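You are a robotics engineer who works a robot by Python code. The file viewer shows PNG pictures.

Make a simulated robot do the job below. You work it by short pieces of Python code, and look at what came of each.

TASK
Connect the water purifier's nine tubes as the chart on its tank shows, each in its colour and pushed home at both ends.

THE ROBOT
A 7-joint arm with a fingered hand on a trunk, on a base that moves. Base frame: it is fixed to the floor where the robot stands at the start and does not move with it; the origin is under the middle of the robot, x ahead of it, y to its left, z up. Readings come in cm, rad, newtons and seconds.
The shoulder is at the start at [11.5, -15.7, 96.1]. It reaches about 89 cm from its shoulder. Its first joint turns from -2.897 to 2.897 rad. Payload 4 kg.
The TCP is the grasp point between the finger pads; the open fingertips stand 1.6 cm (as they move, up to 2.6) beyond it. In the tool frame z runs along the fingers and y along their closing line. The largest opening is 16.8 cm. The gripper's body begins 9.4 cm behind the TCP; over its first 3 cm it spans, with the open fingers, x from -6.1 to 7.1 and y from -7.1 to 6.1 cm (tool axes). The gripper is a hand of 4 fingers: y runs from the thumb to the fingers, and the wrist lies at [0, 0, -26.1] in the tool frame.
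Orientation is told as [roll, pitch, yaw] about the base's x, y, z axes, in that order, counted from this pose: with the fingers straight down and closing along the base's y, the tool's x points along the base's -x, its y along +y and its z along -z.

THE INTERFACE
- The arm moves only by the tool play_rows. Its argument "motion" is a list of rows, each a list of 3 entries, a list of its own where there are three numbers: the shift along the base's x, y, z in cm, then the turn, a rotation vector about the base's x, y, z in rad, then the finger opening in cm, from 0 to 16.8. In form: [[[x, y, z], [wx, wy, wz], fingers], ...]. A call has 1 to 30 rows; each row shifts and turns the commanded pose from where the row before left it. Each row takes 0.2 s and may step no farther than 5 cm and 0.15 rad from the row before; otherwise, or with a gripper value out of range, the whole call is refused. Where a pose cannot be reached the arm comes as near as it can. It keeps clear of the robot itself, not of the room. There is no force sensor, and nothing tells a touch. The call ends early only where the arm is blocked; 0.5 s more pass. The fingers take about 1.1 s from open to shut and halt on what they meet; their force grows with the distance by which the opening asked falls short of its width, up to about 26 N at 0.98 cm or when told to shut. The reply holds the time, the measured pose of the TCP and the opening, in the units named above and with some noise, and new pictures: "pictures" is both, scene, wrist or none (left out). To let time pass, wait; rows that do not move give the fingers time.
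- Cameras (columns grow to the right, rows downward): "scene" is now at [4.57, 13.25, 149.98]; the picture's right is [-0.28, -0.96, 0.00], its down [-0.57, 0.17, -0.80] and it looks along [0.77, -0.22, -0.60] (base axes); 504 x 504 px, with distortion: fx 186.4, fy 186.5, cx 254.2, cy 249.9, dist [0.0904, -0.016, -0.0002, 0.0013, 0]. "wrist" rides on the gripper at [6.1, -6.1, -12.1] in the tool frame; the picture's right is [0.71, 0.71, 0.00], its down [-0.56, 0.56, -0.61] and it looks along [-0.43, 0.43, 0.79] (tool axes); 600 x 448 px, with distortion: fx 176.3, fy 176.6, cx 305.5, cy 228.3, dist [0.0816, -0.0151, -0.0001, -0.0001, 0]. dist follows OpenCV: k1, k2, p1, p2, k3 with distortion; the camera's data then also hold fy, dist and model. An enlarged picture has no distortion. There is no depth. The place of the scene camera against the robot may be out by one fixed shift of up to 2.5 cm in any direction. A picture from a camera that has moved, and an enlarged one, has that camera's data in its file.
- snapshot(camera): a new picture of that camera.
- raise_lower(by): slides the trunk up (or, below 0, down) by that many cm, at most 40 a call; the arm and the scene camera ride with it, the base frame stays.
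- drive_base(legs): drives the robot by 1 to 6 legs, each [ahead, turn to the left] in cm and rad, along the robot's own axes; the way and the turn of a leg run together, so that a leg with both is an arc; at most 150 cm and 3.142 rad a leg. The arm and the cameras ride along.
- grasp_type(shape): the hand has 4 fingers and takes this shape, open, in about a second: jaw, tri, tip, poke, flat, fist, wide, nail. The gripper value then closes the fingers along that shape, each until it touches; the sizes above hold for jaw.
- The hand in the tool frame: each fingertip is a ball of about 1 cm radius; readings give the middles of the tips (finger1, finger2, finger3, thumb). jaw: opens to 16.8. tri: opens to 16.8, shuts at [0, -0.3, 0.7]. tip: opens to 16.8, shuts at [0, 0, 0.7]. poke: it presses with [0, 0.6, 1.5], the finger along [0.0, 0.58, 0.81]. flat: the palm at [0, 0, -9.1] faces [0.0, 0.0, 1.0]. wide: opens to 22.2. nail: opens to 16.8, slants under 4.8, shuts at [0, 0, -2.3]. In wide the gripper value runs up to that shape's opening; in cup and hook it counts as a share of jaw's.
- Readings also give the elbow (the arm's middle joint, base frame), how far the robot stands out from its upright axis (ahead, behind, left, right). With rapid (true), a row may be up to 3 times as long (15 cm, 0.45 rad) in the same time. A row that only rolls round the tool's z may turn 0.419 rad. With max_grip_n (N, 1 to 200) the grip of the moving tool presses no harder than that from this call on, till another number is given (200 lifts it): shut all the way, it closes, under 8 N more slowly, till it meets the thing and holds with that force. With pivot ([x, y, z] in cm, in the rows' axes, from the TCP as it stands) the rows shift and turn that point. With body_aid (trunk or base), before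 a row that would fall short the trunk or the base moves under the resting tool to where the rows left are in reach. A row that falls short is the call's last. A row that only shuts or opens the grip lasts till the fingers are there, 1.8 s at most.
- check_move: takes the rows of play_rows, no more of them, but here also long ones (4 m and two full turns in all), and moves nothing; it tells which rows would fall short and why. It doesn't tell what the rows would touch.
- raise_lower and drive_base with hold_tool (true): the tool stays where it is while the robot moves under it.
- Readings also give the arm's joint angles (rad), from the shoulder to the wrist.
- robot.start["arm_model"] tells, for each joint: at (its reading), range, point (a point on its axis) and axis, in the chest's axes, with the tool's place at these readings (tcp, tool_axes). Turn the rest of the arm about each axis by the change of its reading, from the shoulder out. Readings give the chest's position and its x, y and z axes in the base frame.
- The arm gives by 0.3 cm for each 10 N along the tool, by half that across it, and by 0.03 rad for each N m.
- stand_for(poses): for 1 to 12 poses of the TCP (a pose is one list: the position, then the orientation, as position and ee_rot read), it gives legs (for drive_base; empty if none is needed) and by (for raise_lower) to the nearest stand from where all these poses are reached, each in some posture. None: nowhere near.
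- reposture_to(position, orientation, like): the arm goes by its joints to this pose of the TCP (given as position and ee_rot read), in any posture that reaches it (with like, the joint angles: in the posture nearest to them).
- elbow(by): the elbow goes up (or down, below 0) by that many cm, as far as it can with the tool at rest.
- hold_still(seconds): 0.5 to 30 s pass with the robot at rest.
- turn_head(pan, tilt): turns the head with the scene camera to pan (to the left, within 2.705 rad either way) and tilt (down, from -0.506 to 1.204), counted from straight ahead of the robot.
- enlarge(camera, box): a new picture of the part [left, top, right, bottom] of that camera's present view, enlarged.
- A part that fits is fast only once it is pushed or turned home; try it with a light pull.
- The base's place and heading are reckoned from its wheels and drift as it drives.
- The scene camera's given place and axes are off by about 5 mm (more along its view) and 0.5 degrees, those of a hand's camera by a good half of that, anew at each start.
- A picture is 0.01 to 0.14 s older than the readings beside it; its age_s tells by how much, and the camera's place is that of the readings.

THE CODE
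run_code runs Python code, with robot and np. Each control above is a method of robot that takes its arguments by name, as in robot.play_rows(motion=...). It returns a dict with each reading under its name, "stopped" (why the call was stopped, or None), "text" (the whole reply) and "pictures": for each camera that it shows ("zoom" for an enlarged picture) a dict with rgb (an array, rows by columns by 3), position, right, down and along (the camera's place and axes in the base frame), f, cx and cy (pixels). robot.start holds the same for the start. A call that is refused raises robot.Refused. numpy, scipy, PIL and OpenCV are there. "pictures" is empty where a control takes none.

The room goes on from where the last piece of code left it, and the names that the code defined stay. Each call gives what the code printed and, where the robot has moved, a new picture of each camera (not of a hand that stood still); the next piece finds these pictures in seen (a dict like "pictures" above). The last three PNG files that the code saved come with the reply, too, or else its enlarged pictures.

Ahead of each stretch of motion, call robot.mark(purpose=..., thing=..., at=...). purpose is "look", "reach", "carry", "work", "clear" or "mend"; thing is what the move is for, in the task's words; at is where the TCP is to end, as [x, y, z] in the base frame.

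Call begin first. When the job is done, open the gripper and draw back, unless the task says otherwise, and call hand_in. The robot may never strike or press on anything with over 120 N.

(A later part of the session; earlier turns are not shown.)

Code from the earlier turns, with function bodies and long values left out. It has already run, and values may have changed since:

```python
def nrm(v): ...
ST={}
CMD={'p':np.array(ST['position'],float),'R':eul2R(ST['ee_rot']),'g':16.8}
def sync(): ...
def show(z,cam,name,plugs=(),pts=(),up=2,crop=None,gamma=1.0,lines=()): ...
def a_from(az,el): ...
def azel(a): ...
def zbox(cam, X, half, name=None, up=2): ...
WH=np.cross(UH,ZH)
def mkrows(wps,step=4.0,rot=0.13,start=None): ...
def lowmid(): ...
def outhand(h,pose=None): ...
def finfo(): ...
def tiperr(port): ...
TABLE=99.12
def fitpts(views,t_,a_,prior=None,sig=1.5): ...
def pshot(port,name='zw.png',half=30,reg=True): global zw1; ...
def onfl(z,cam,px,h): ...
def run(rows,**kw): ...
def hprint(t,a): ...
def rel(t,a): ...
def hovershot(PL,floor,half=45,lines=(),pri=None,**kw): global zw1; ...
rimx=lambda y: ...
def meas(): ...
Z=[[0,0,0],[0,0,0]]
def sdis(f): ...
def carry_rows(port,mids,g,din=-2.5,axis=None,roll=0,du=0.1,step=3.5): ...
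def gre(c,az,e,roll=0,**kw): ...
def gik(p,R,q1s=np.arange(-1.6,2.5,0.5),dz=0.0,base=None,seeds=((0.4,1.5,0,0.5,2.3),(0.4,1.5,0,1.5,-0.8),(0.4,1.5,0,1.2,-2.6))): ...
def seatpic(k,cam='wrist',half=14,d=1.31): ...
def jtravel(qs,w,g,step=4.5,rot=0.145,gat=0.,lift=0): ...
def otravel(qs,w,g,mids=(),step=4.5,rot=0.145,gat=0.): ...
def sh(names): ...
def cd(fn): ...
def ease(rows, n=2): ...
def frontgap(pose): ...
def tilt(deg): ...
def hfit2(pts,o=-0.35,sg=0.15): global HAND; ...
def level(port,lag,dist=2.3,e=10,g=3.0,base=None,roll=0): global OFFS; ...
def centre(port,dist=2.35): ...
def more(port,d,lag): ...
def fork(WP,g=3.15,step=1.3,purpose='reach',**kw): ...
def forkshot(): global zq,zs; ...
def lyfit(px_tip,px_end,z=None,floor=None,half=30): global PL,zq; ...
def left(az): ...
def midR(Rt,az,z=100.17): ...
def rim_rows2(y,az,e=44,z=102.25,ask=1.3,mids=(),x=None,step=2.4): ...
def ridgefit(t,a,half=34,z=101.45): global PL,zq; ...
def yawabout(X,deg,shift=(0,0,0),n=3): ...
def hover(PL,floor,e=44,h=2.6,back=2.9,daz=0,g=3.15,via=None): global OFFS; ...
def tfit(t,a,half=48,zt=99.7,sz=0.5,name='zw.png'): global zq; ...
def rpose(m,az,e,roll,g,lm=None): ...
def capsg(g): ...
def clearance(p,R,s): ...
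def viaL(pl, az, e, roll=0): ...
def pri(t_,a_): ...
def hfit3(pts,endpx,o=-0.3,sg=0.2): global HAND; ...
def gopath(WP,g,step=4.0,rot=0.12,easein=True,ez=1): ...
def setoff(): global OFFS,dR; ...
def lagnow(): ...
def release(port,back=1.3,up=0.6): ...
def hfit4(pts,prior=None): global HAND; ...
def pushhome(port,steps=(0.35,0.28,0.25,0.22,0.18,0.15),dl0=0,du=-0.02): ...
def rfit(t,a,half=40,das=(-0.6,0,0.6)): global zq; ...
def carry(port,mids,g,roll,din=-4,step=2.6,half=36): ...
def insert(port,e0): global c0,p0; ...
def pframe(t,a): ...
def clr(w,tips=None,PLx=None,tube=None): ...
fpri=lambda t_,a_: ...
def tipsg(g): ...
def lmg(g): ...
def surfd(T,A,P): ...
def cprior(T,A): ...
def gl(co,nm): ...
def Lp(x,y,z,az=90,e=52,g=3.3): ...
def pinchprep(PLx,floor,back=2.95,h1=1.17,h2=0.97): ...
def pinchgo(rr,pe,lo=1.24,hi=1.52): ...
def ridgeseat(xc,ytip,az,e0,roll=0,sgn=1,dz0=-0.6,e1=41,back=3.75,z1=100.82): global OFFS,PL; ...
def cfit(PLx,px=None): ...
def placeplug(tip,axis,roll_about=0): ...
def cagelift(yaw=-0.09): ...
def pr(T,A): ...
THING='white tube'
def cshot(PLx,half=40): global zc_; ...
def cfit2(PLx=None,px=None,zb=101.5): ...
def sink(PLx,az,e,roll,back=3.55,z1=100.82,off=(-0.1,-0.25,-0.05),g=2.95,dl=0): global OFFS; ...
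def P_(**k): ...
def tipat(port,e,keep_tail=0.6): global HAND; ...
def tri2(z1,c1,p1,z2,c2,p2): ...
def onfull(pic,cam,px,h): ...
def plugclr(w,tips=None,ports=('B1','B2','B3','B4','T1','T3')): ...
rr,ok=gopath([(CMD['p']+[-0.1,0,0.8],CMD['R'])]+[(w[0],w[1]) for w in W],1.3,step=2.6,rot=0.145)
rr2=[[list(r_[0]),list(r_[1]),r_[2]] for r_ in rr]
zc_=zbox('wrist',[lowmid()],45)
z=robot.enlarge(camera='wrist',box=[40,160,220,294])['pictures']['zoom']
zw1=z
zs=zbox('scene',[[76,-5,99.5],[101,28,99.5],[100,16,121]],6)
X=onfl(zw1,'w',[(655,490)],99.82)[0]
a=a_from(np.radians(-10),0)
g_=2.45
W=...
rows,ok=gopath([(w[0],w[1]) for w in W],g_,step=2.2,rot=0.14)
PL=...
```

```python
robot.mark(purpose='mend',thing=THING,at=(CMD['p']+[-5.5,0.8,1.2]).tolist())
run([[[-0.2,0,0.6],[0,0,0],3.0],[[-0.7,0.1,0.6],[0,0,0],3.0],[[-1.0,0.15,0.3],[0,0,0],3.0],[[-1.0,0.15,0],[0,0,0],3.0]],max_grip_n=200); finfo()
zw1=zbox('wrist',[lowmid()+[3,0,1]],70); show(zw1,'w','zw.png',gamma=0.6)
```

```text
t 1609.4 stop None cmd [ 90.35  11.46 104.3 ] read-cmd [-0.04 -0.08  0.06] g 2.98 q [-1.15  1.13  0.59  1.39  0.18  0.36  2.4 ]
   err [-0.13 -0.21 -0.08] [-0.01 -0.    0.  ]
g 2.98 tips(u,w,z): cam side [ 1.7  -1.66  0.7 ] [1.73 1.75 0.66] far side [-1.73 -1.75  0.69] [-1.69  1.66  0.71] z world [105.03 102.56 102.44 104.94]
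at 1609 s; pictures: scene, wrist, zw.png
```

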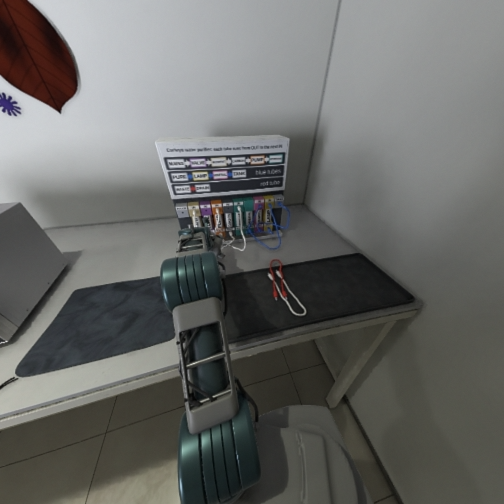

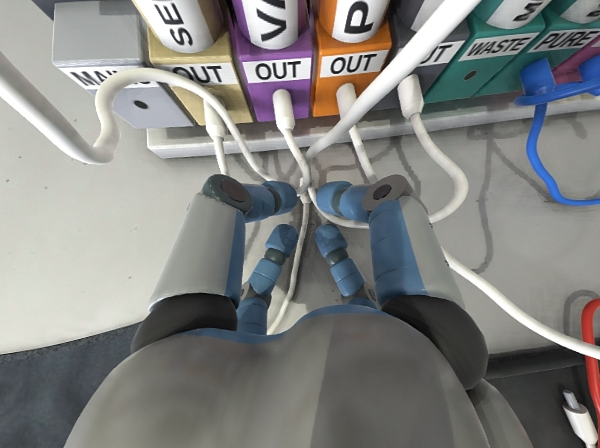

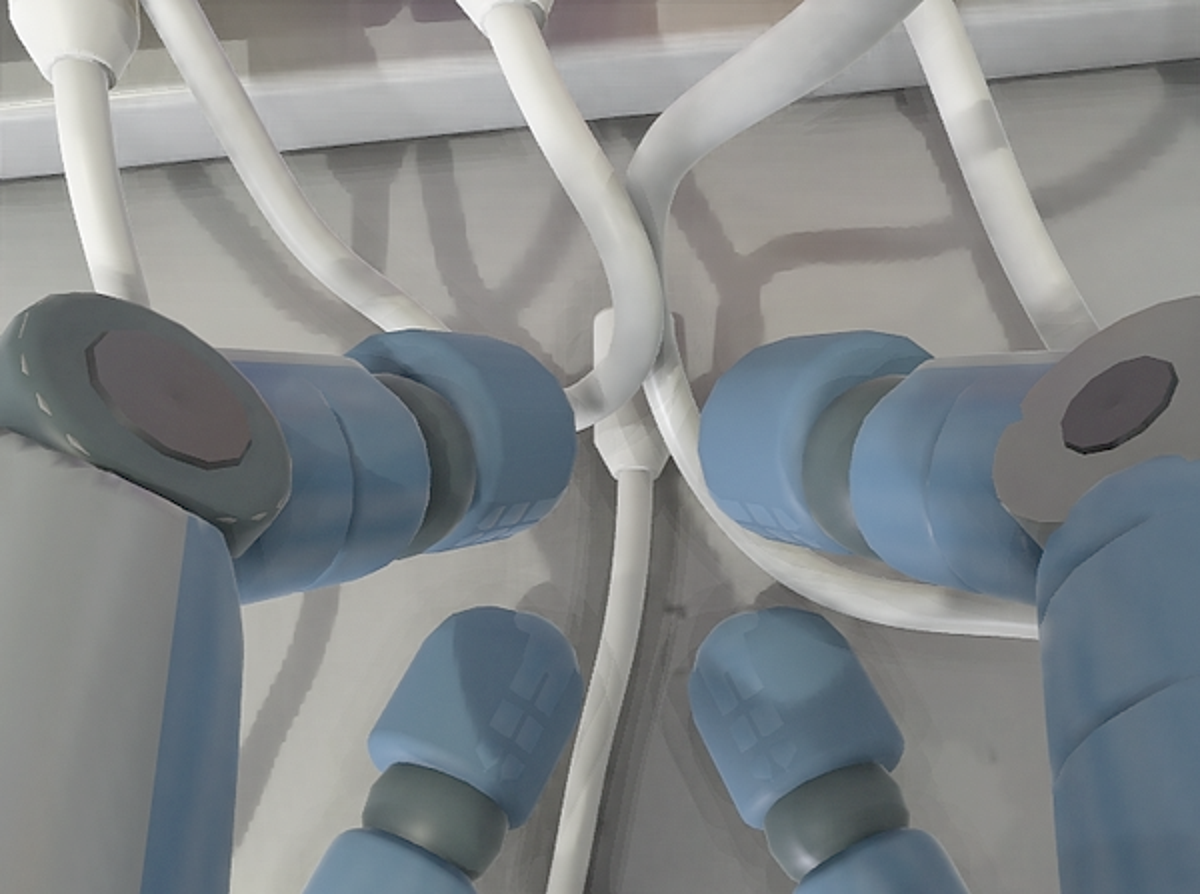

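```python
X=onfl(zw1,'w',[(635,470),(632,560,99.6),(605,700,99.45),(570,880,99.42)],99.82); print(X)
PL=(X[0]+4.11*PL[1]*[1,1,0]/np.linalg.norm(PL[1][:2]),nrm(PL[1]*[1,1,0]))
OFFS=np.array([-0.05,-0.15,0.0]); g_=1.5
w0=rpose((86.3,12.2,102.0),-10,47,-2,g_,lmg(g_)); run(mkrows([(w0[0],w0[1],3.0)],step=1.5),max_grip_n=200,quiet=True); run([Z+[g_]],max_grip_n=200,quiet=True); finfo()
m=X[0]-nrm((X[0]-X[2])*[1,1,0])*1.0; m[2]=100.85
W=[rpose((88.3,11.8,100.9),-10,48,-1,g_,lmg(g_)),rpose(m,-10,48,0,g_,lmg(g_))]
rows=mkrows([(w[0],w[1],g_) for w in W],step=1.0); print(plugclr(W[-1]))
run(rows,max_grip_n=200); finfo(); print(lowmid(),m)
zw1=zbox('wrist',[lowmid()+[0.5,0,0]],55); show(zw1,'w','zw.png',[PL],gamma=0.6)
```

```text
[[93.18 10.53 99.82]
 [91.69 10.83 99.6 ]
 [89.42 11.68 99.45]
 [86.59 12.74 99.42]]
g 1.48 tips(u,w,z): cam side [ 1.03 -1.05  0.61] [1.14 1.07 0.65] far side [-1.   -1.03  0.59] [-1.02  1.07  0.48] z world [103.48 102.11 102.1  103.43]
{'B1': 2.76, 'B2': 2.08, 'B3': 2.8, 'B4': 5.12, 'T1': 9.0, 'T3': 9.0}
t 1613.6 stop None cmd [ 92.73  10.9  102.18] read-cmd [-0.21 -0.14 -0.05] g 1.47 q [-1.04  1.04  0.69  1.25  0.14  0.48  2.42]
   err [-0.06 -0.24  0.02] [-0.01  0.01  0.  ]
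g 1.47 tips(u,w,z): cam side [ 1.12 -1.15  0.71] [1.24 1.21 0.57] far side [-1.11 -1.15  0.69] [-1.25  1.18  0.65] z world [102.42 100.95 100.87 102.59]
[ 92.24  10.74 100.91] [ 92.22  10.82 100.85]
at 1614 s; pictures: scene, wrist, zw.png
```

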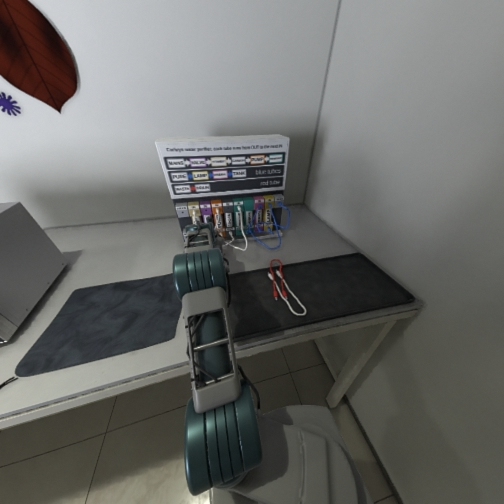

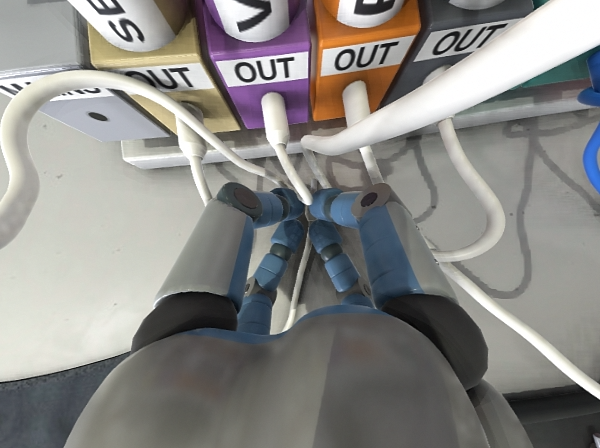

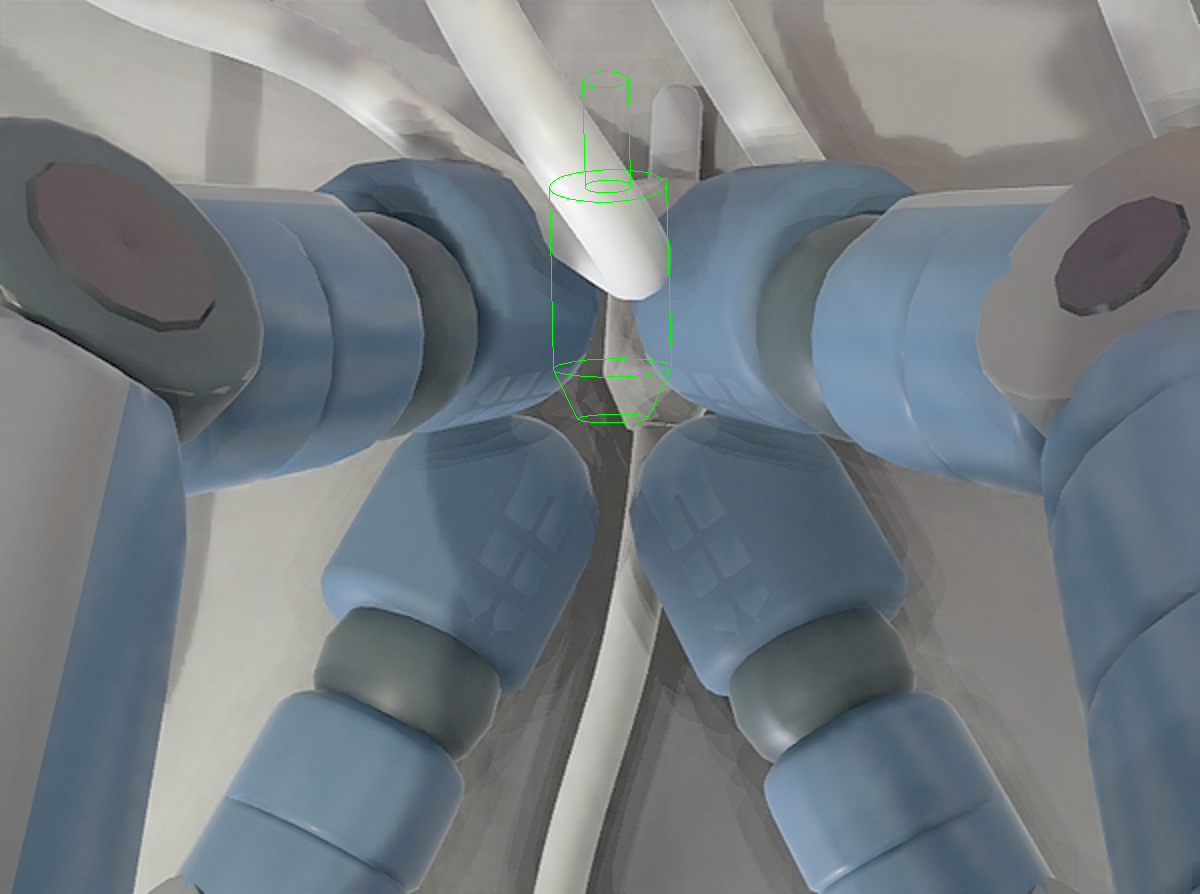

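```python
r_=np.array([-0.17,-0.98,0])
run([[(r_*0.42+[0.1,0,-0.25]).tolist(),[0,0,0],g_],[[0.05,0,-0.45],[0,0,0],g_],[[0,0,-0.35],[0,0,0],g_]],max_grip_n=200,quiet=True); finfo(); print(lowmid(),(meas()[0]-CMD['p']).round(2))
zw1=zbox('wrist',[lowmid()+[0.5,0,0]],45); show(zw1,'w','zw.png',gamma=0.6)
```

```text
g 1.36 tips(u,w,z): cam side [ 1.31 -1.2   0.79] [1.23 1.12 0.64] far side [-1.15 -1.18  0.59] [-1.03  1.12  0.58] z world [101.53 100.02 100.11 101.58]
[ 92.43  10.49 100.06] [ 0.04 -0.03  0.1 ]
at 1615 s; pictures: scene, wrist, zw.png
```

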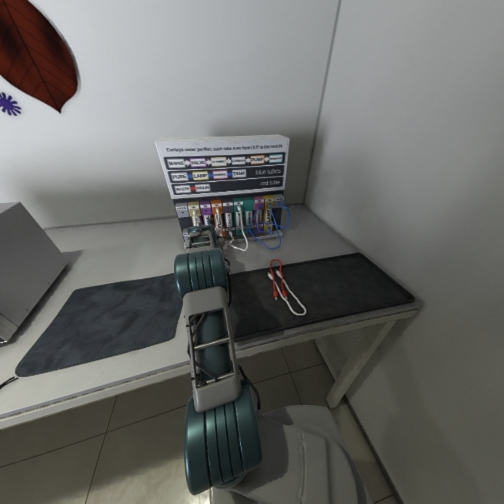

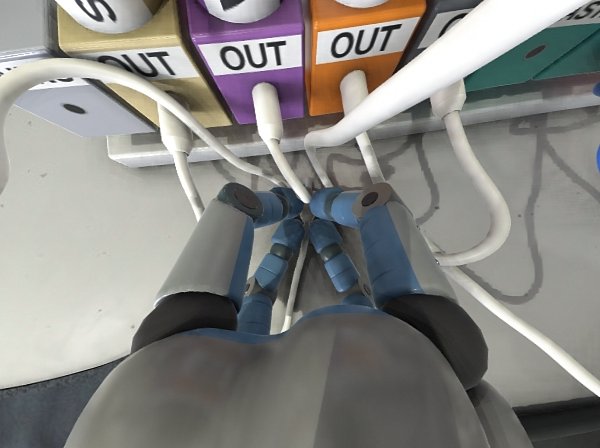

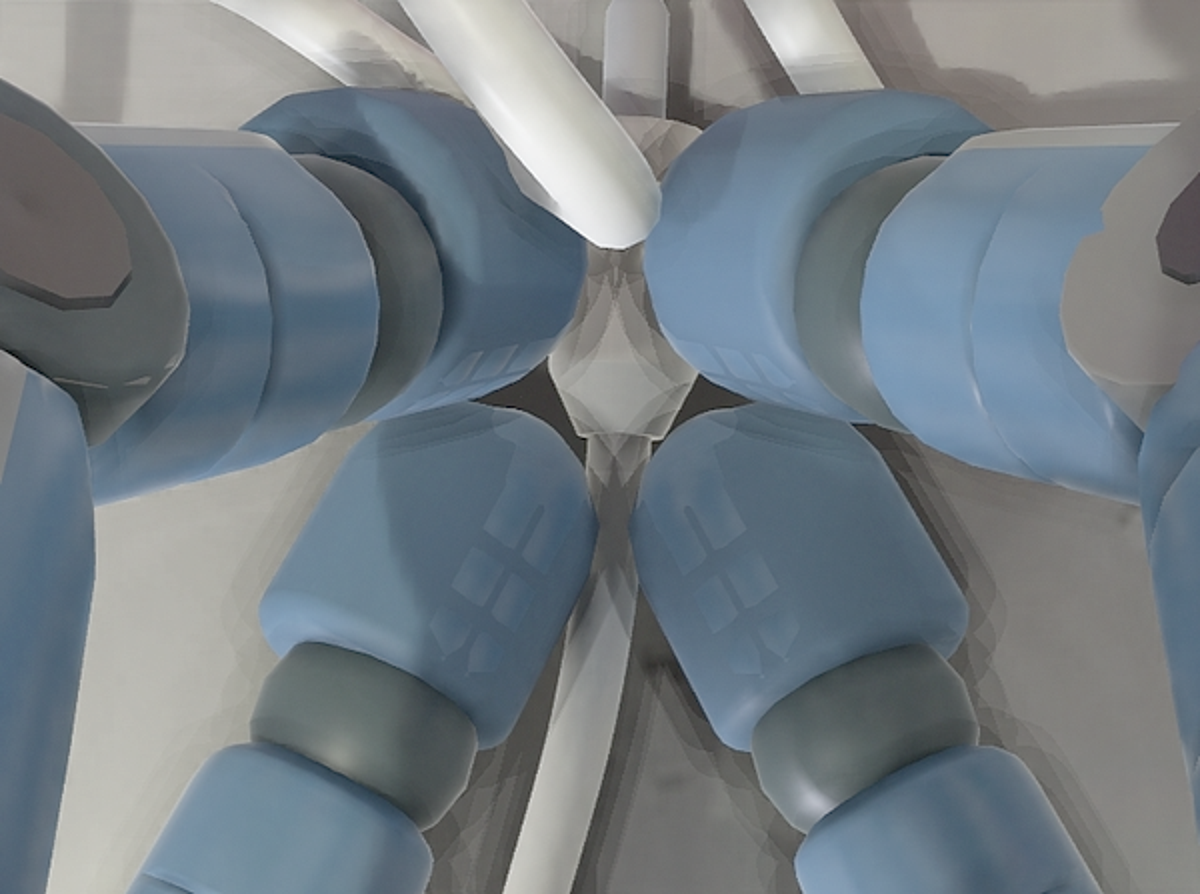

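```python
OFFS=np.array([0.0,-0.25,-0.05]); gp=0.3; lmt=np.array([-0.7,0.7,0.6])
W=[rpose((89.5,11.2,101.1),-12,48,0,gp,lmt),rpose((85,12.0,102.6),-16,47,0,gp,lmt),rpose((80,12.6,104.2),-36,46,3,gp,lmt),rpose((76.6,12.0,104.2),-64,46,6,gp,lmt),rpose((75.18,10.8,103.2),-86,46,8,gp,lmt)]
rr,ok=gopath([(CMD['p']+[-0.1,0,0.6],CMD['R'])]+[(w[0],w[1]) for w in W],gp,step=2.4,rot=0.145); print(ok,len(rr))
rr[0][0][2]+=0.22
run([[[0,0,-0.1],[0,0,0],g_],[[0,0,-0.12],[0,0,0],gp],Z+[gp]],max_grip_n=8,quiet=True); finfo(); print(lowmid())
f=np.array(ST['fingertips']); wt=(abs(f[0]@WH)+abs(f[3]@WH))/2; wl=(abs(f[1]@WH)+abs(f[2]@WH))/2; print(wt,wl)
zw1=zbox('wrist',[lowmid()+[0.5,0,0]],45); show(zw1,'w','zw.png',gamma=0.6)
```

```text
16 rows: every row is in reach
True 16
g 0.0 tips(u,w,z): cam side [ 0.69 -0.73  0.84] [0.74 0.8  0.72] far side [-1.03 -1.03  0.67] [-0.93  1.    0.7 ] z world [101.04 100.01 100.04 101.16]
[ 92.46  10.56 100.03]
0.7636753236814714 1.0146982310026957
at 1616 s; pictures: scene, wrist, zw.png
```

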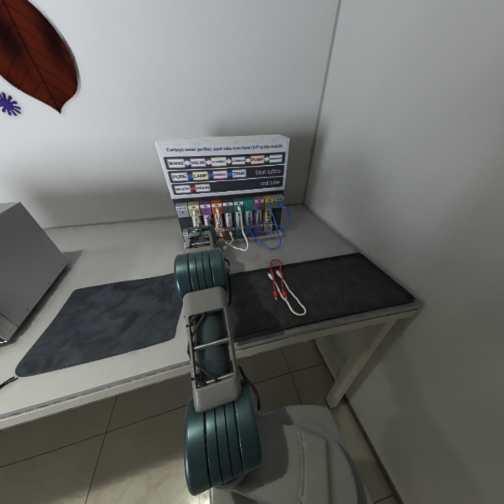

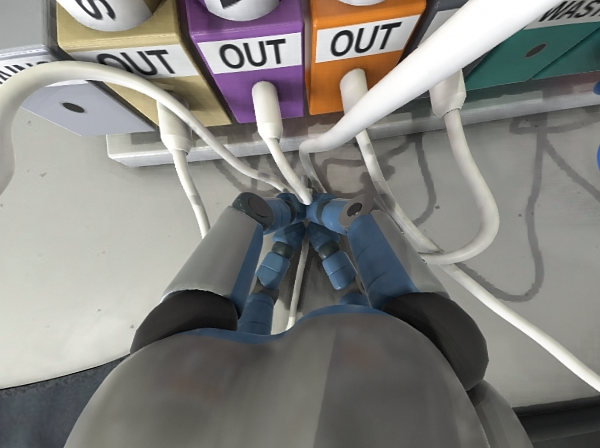

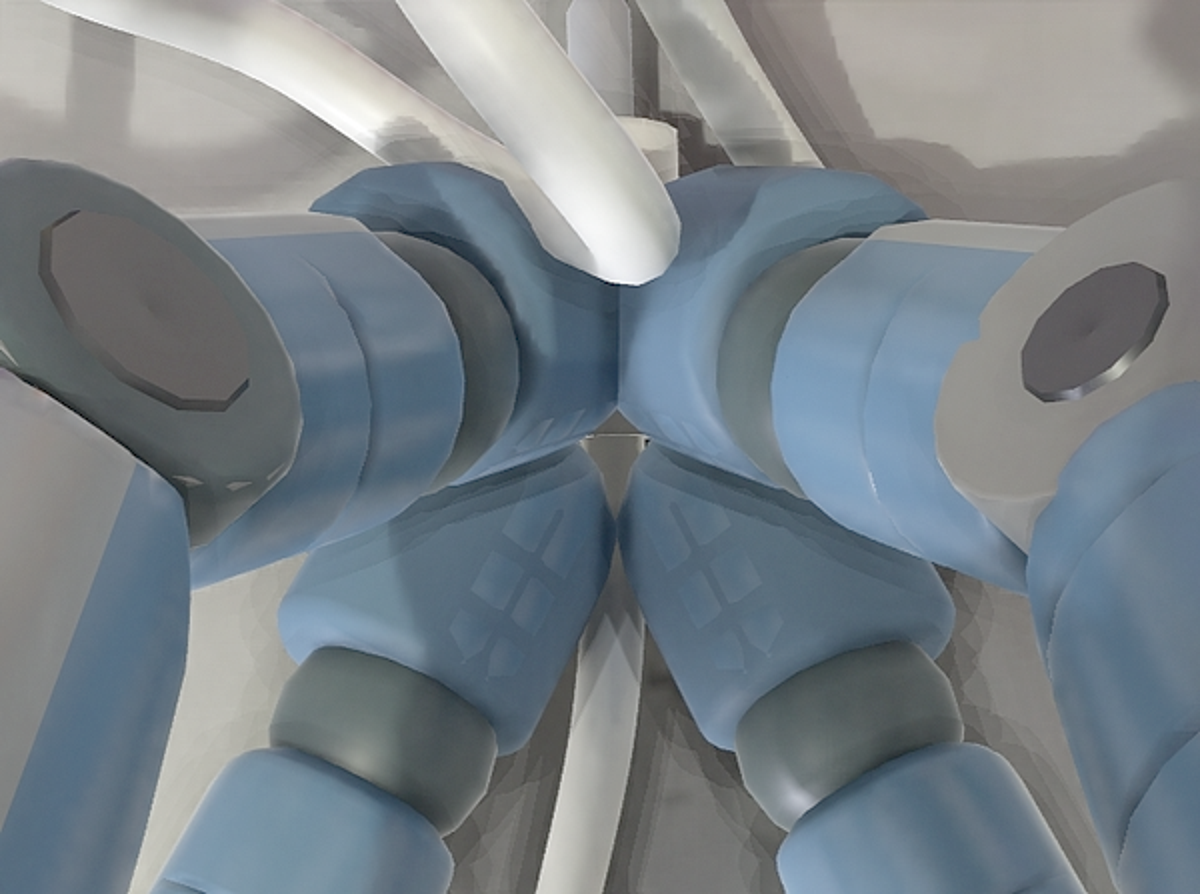

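```python
robot.mark(purpose='carry',thing=THING,at=W[-1][0].tolist())
run(rr,max_grip_n=8); finfo(); print(lowmid())
zc_=zbox('wrist',[lowmid()],48); show(zc_,'w','zw.png',gamma=0.6,lines=[[[rimx(y)+0.08,y,100.75] for y in (2,8,14,17)]])
zs=zbox('scene',[[70,2,99.5],[82,16,103]],5); show(zs,'s','zs.png',gamma=0.7)
```

```text
t 1619.4 stop None cmd [ 75.05  10.74 104.36] read-cmd [ 0.05 -0.2   0.09] g 0.0 q [-0.98  0.48  0.78  1.12  1.46  0.81  3.02]
   err [ 0.08 -0.31  0.04] [-0.01  0.01  0.07]
g 0.0 tips(u,w,z): cam side [ 0.62 -0.63  0.95] [0.64 0.66 0.82] far side [-0.89 -0.91  0.74] [-1.01  0.94  0.73] z world [104.07 103.14 103.31 104.35]
[ 75.27  10.63 103.22]
at 1619 s; pictures: scene, wrist, zw.png, zs.png
```

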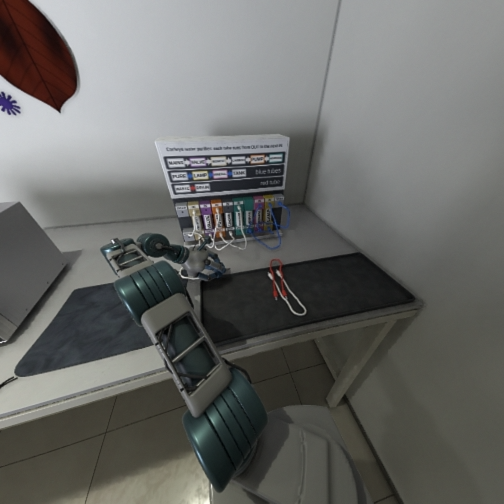

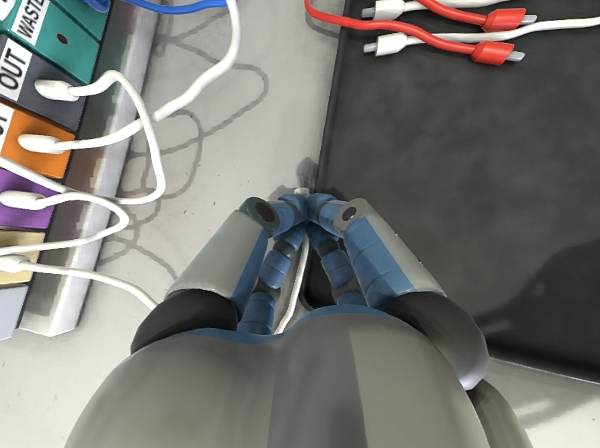

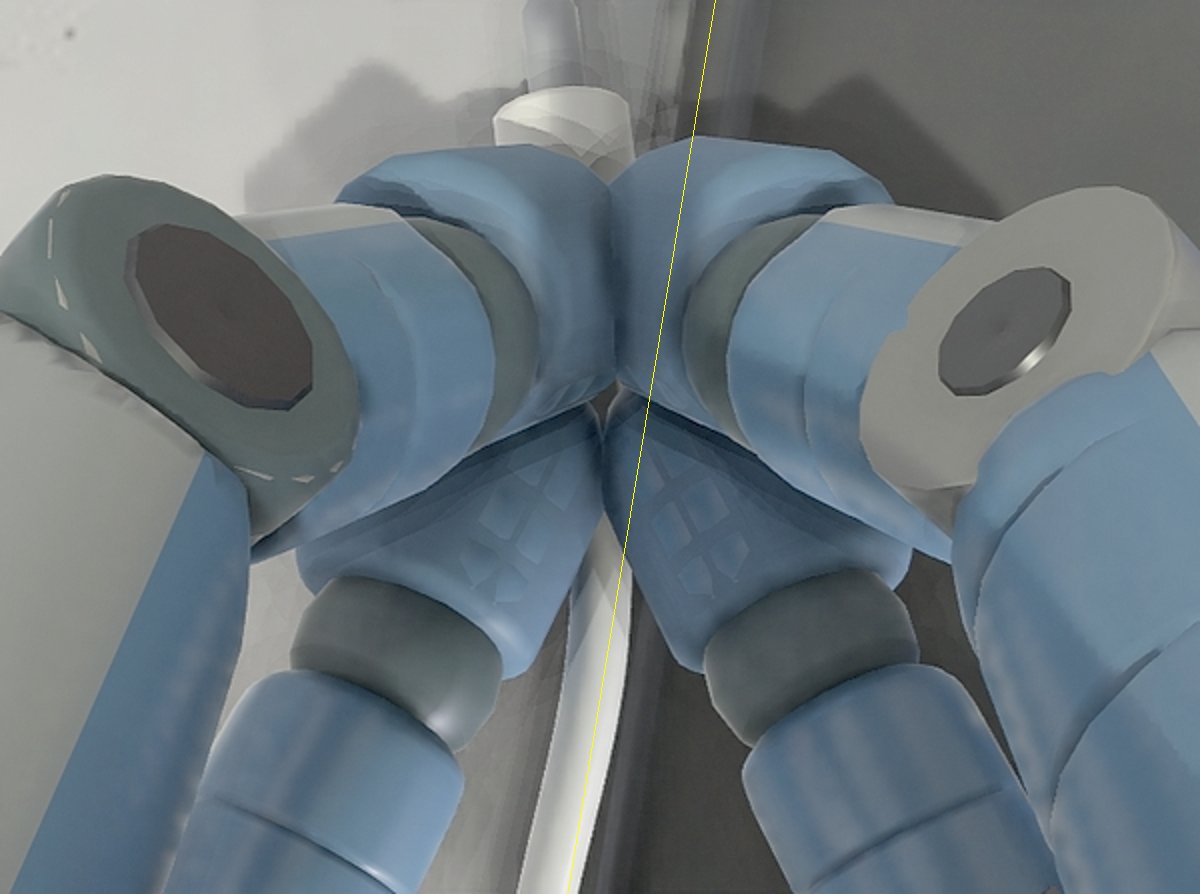

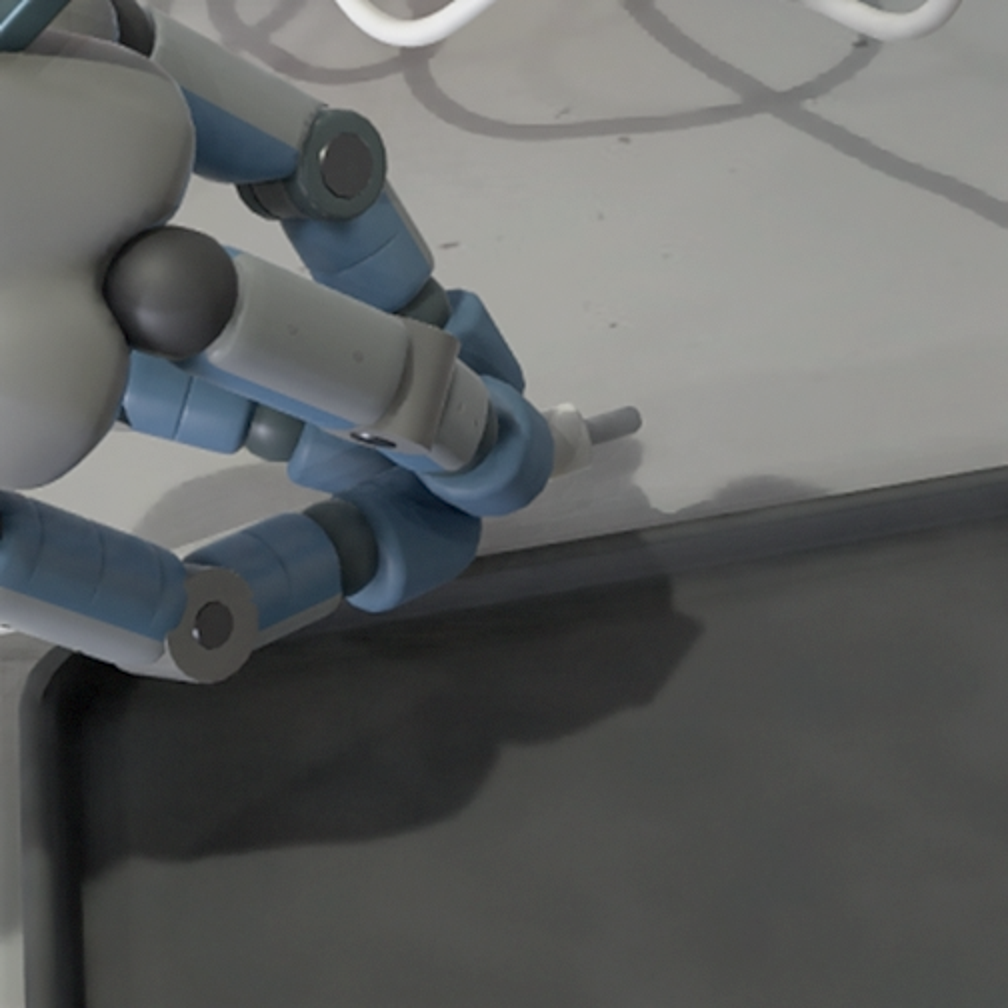

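```python
sync(); OFFS=np.zeros(3)
F,e1=tri2(zc_,'w',(563,118),zs,'s',(578,439)); print(F,e1)
a0=a_from(np.radians(-77),np.radians(-3)); 
t,a=fitpts([(zc_,'w',P_(pin=[(523,15),(526,70),(577,10),(582,60)],front=[(565,86),(520,98),(615,96)],side=[(494,135),(634,145)]))],F+1.31*a0,a0,prior=lambda T,A:[((T-4.8*A)[2]-(lowmid()[2]-0.4))/0.15,(np.degrees(np.arcsin(A[2]))+3)/5])
print(rel(t,a),t-4.11*a); show(zc_,'w','zw.png',[(t,a)],gamma=0.6); show(zs,'s','zs.png',[(t,a)],gamma=0.7)
```

```text
[ 76.24   7.23 102.58] 0.039257834883176704
fit [ 76.59   5.95 102.57] [-75.4  -4. ] res [ 0.   1.9 -0.8 -0.4 -1.1  0.4  0.9 -0.3 -0.6  0.5 -0.2] sd [0.04 0.04 0.21] [0.69 2.64]
[ 4.9  -0.09  0.31] [ 75.56   9.91 102.86]
at 1619 s; pictures: zw.png, zs.png
```

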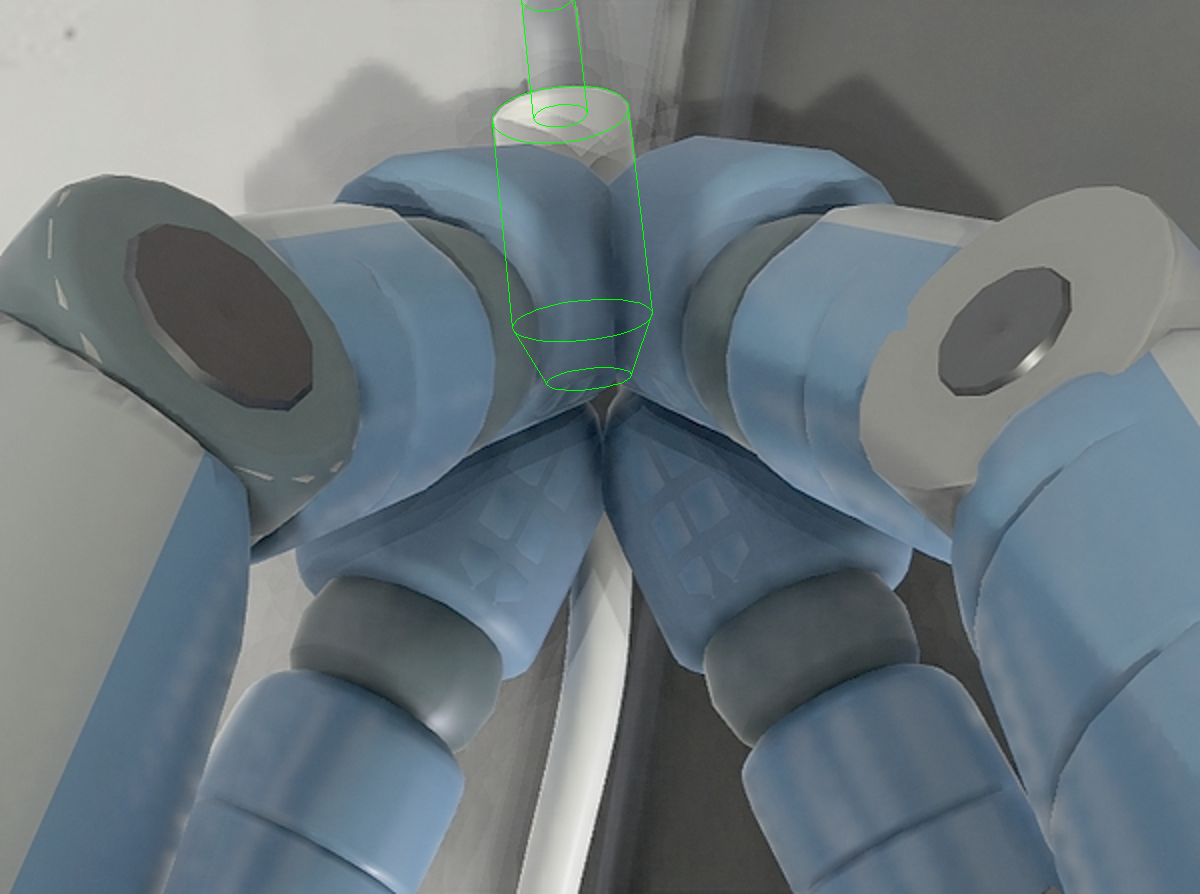

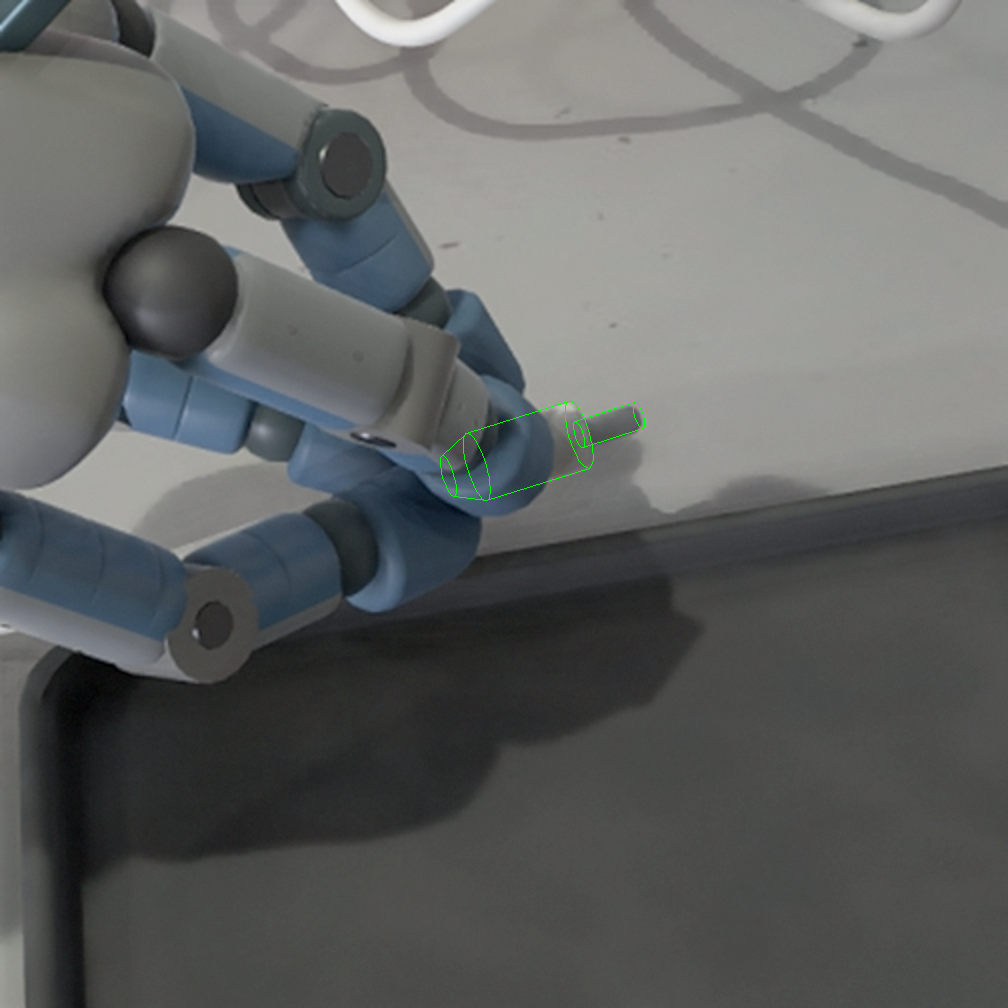

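```python
HAND=hprint(t,a); ax=a_from(np.radians(-85),np.radians(-2))
yc=3.0; ctr=np.array([rimx(yc)-0.05,yc,101.45]); tip=ctr+ax*2.4
pA,RA=placeplug(tip+[0,0,0.8],ax,0); pB,RB=placeplug(tip,ax,0)
rows=mkrows([(pA,RA,gp),(pB,RB,gp)],step=1.5,rot=0.07); print(len(rows))
robot.mark(purpose='carry',thing=THING,at=pB.tolist()); run(rows,max_grip_n=8); finfo(); print(lowmid())
PL=outhand(HAND); print(PL); zc_=zbox('wrist',[PL[0]-PL[1]*3],48); show(zc_,'w','zw.png',[PL],gamma=0.6,lines=[[[rimx(y),y,100.75] for y in (-4,2,8,14,17)]])
zs=zbox('scene',[[70,-4,99.5],[82,10,103]],5); show(zs,'s','zs.png',[PL],gamma=0.7)
```

```text
back 4.90 left -0.09 up 0.31 tip uwz [1.99 0.59 4.62] theta 40.9 lat 6.2
5
t 1620.1 stop None cmd [ 74.39   5.34 103.03] read-cmd [0.46 4.52 1.45] g 0.0 q [-0.98  0.51  0.77  1.13  1.46  0.81  3.02]
   err [0.44 4.5  1.29] [ 0.04 -0.01  0.15]
SHORT , approached as far as the arm can: row 1 (row 1: joint 5, 7 at its end (1 is at the shoulder); short by 0.5 cm and 0.017 rad)
joints allow a turn about the tool's z of: [0.0, -6.109]
trunk travel lef
g 0.0 tips(u,w,z): cam side [ 0.7  -0.69  0.96] [0.64 0.66 0.82] far side [-0.89 -0.91  0.74] [-1.01  0.94  0.73] z world [104.03 103.06 103.23 104.27]
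[ 74.98  10.03 103.14]
(array([ 76.2 ,   5.32, 102.49]), array([ 0.23, -0.97, -0.07]))
at 1620 s; pictures: scene, wrist, zw.png, zs.png
```

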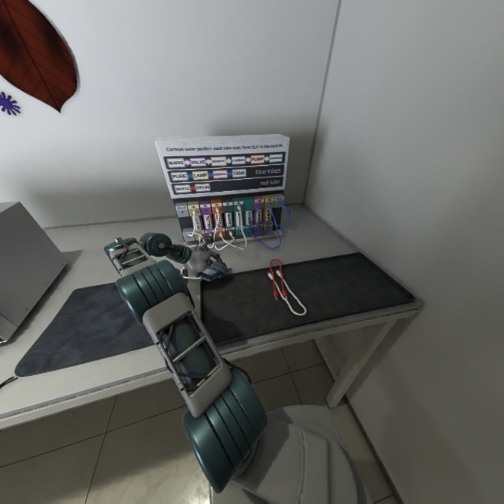

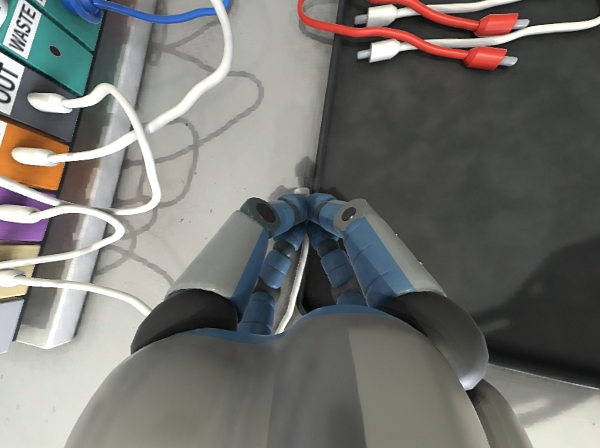

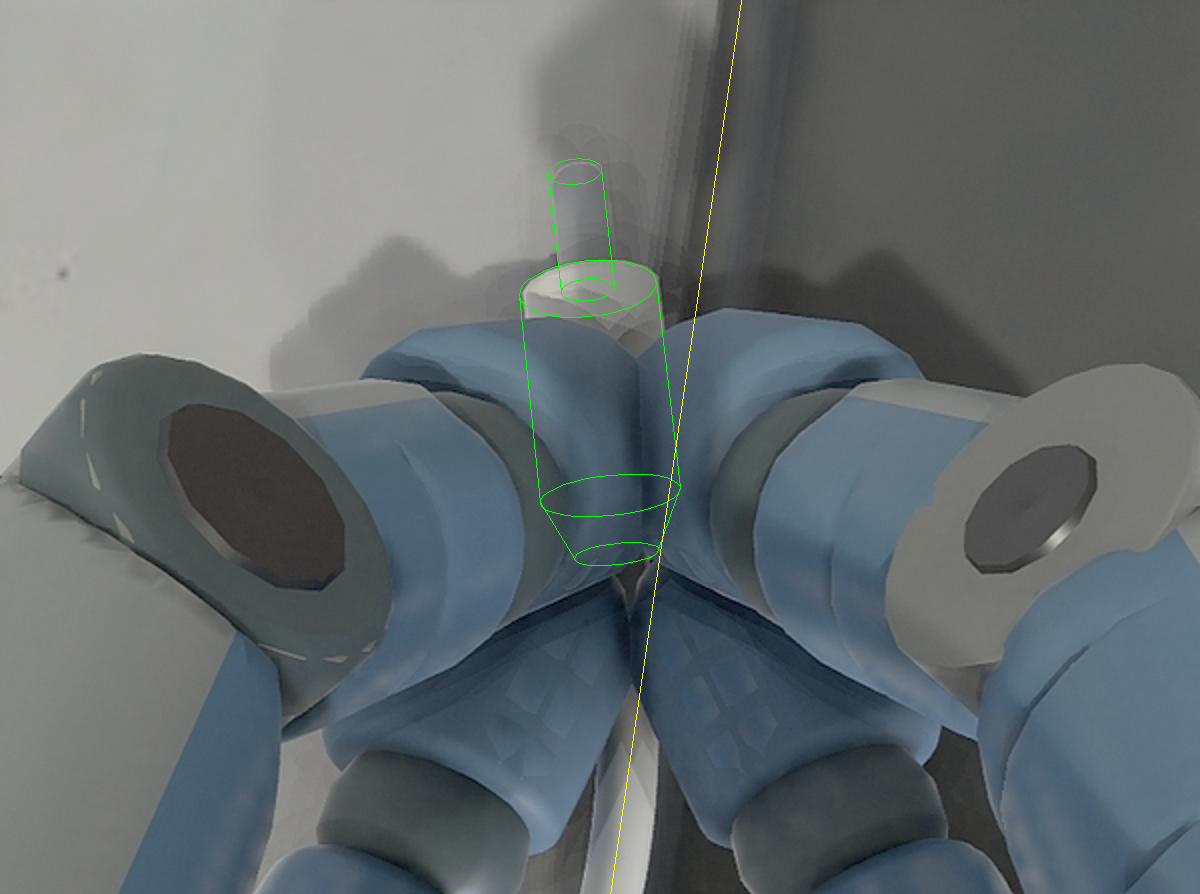

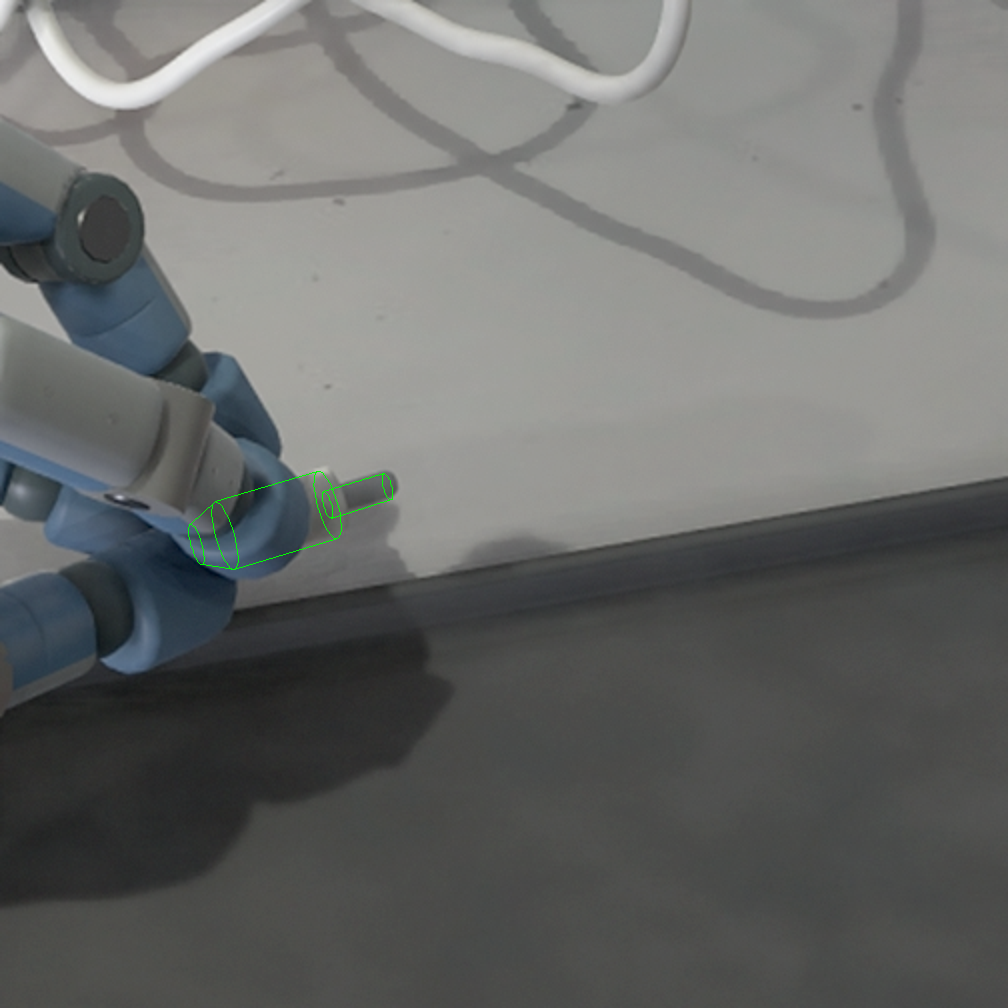

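```python
sync(); OFFS=np.zeros(3); dR=np.eye(3); port='T4'; ROLL=0
mids=[((74.8,8.6,107),-68,45),((75,6,112),-45,43),((78,3.6,117.5),-22,41),((84,2.4,120.3),-9,40)]
carry_old=carry
rows,ok,w=carry_rows(port,mids,gp,din=-3,axis=tilt(1.5),roll=ROLL,step=2.8)
d,r_,_=rows[0]; rows=[[(np.array(d)*f).tolist(),(np.array(r_)*f).tolist(),gp] for f in (0.35,0.65)]+rows[1:]; rows=ease(rows,2)
for r_ in rows: r_[2]=gp
print(ok,len(rows),w[0])
if ok:
    robot.mark(purpose='carry',thing=THING,at=w[0].tolist()); run(rows,max_grip_n=8); finfo(); pshot(port,half=40)
```

```text
14 rows: every row is in reach
True 18 [ 91.68   2.02 120.65]
t 1624.1 stop None cmd [ 91.68   2.02 120.65] read-cmd [ 0.   -0.    0.07] g 0.0 q [-0.77  0.89  0.32  1.28  0.11  0.64  2.25]
   err [ 0.16 -0.05  0.03] [ 0. -0. -0.]
g 0.0 tips(u,w,z): cam side [ 0.7  -0.69  0.96] [0.64 0.66 0.82] far side [-0.92 -0.92  0.81] [-1.01  0.94  0.73] z world [120.68 119.53 119.35 120.59]
reg ['T4', 'T2', 'T0'] [-0.06 -0.04 -0.01] sd [0.02 0.01 0.03] rms 0.28
tip-port [-2.89 -0.08  0.11]
at 1626 s; pictures: scene, wrist, zw.png
```

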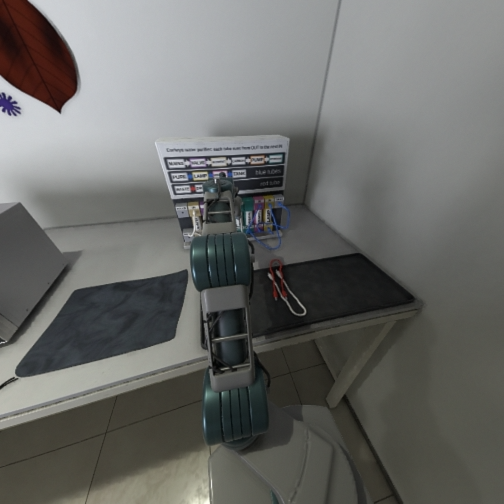

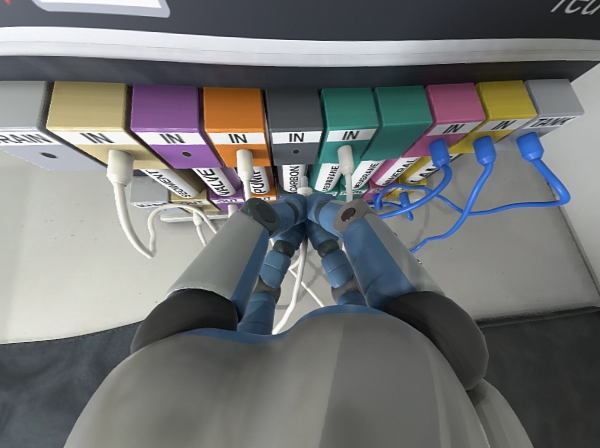

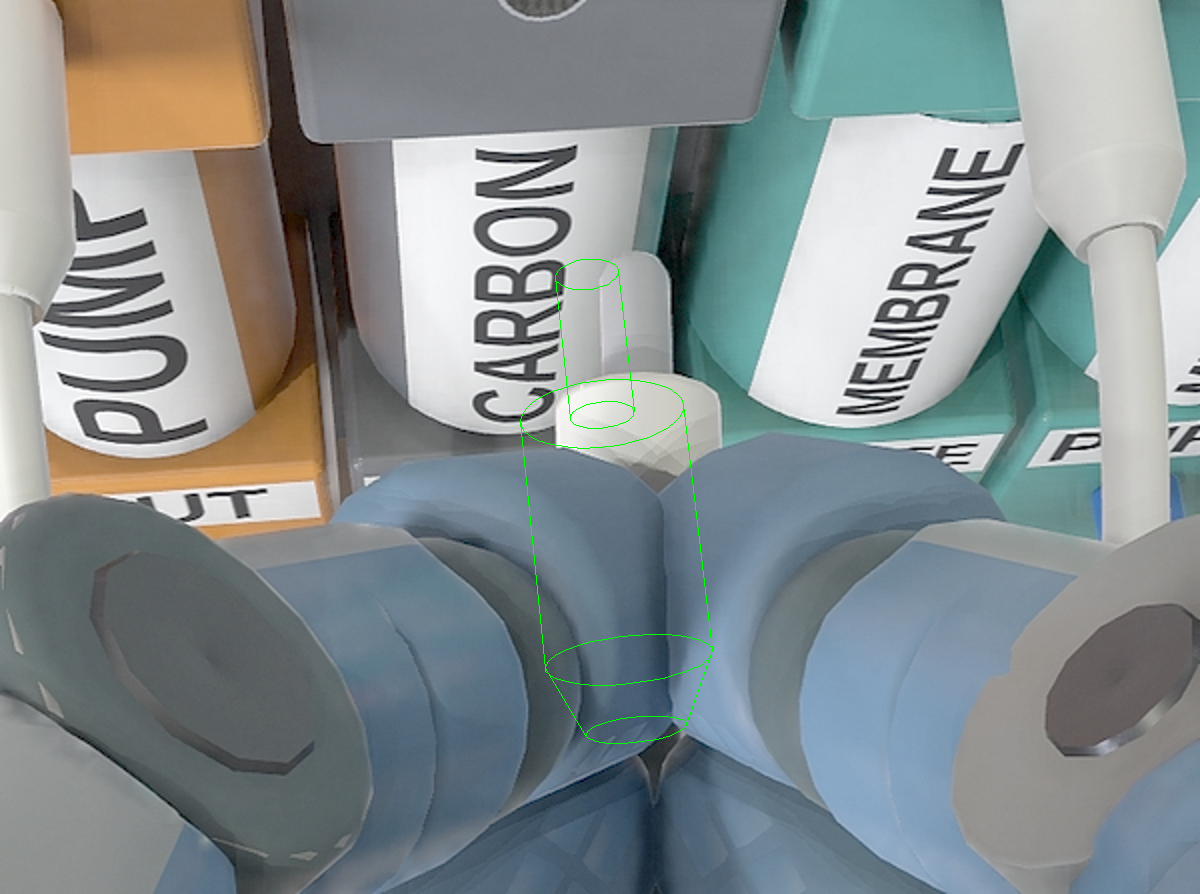

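```python
def tprior(T,A):
    r_=rel(T,A); return [(r_[1])/0.12,(r_[2]-0.3)/0.1]
t,a=hfit4(P_(pin=[(601,290),(602,350),(669,280),(672,350)],tip=[(635,252)],front=[(640,373),(577,386),(705,386)],side=[(556,430),(721,430)]),prior=tprior)
show(zw1,'w','zw2.png',[(t,a)],gamma=0.6); print(tiperr(port),np.degrees(azel(a)))
```

```text
fit [ 95.47   1.77 121.81] [-0.4  4.2] res [-13.   -8.2  -2.1   2.6   8.8  -4.   -6.4   4.2  -6.7  14.3   0.4 -24.1] sd [0.04 0.   0.06] [0.48 0.58]
back 3.87 left 0.06 up -2.11 tip uwz [3.23 0.28 2.12] theta 43.7 lat 7.8
tips back,left,up [[2.69, -0.7, -0.96], [3.94, -0.87, -2.02], [3.81, 0.97, -2.21], [2.65, 0.65, -1.05]] dist [1.19 2.2  2.42 1.23]
[-4.07 -0.04  2.65] [-0.43  4.16]
at 1637 s; pictures: zw2.png
```

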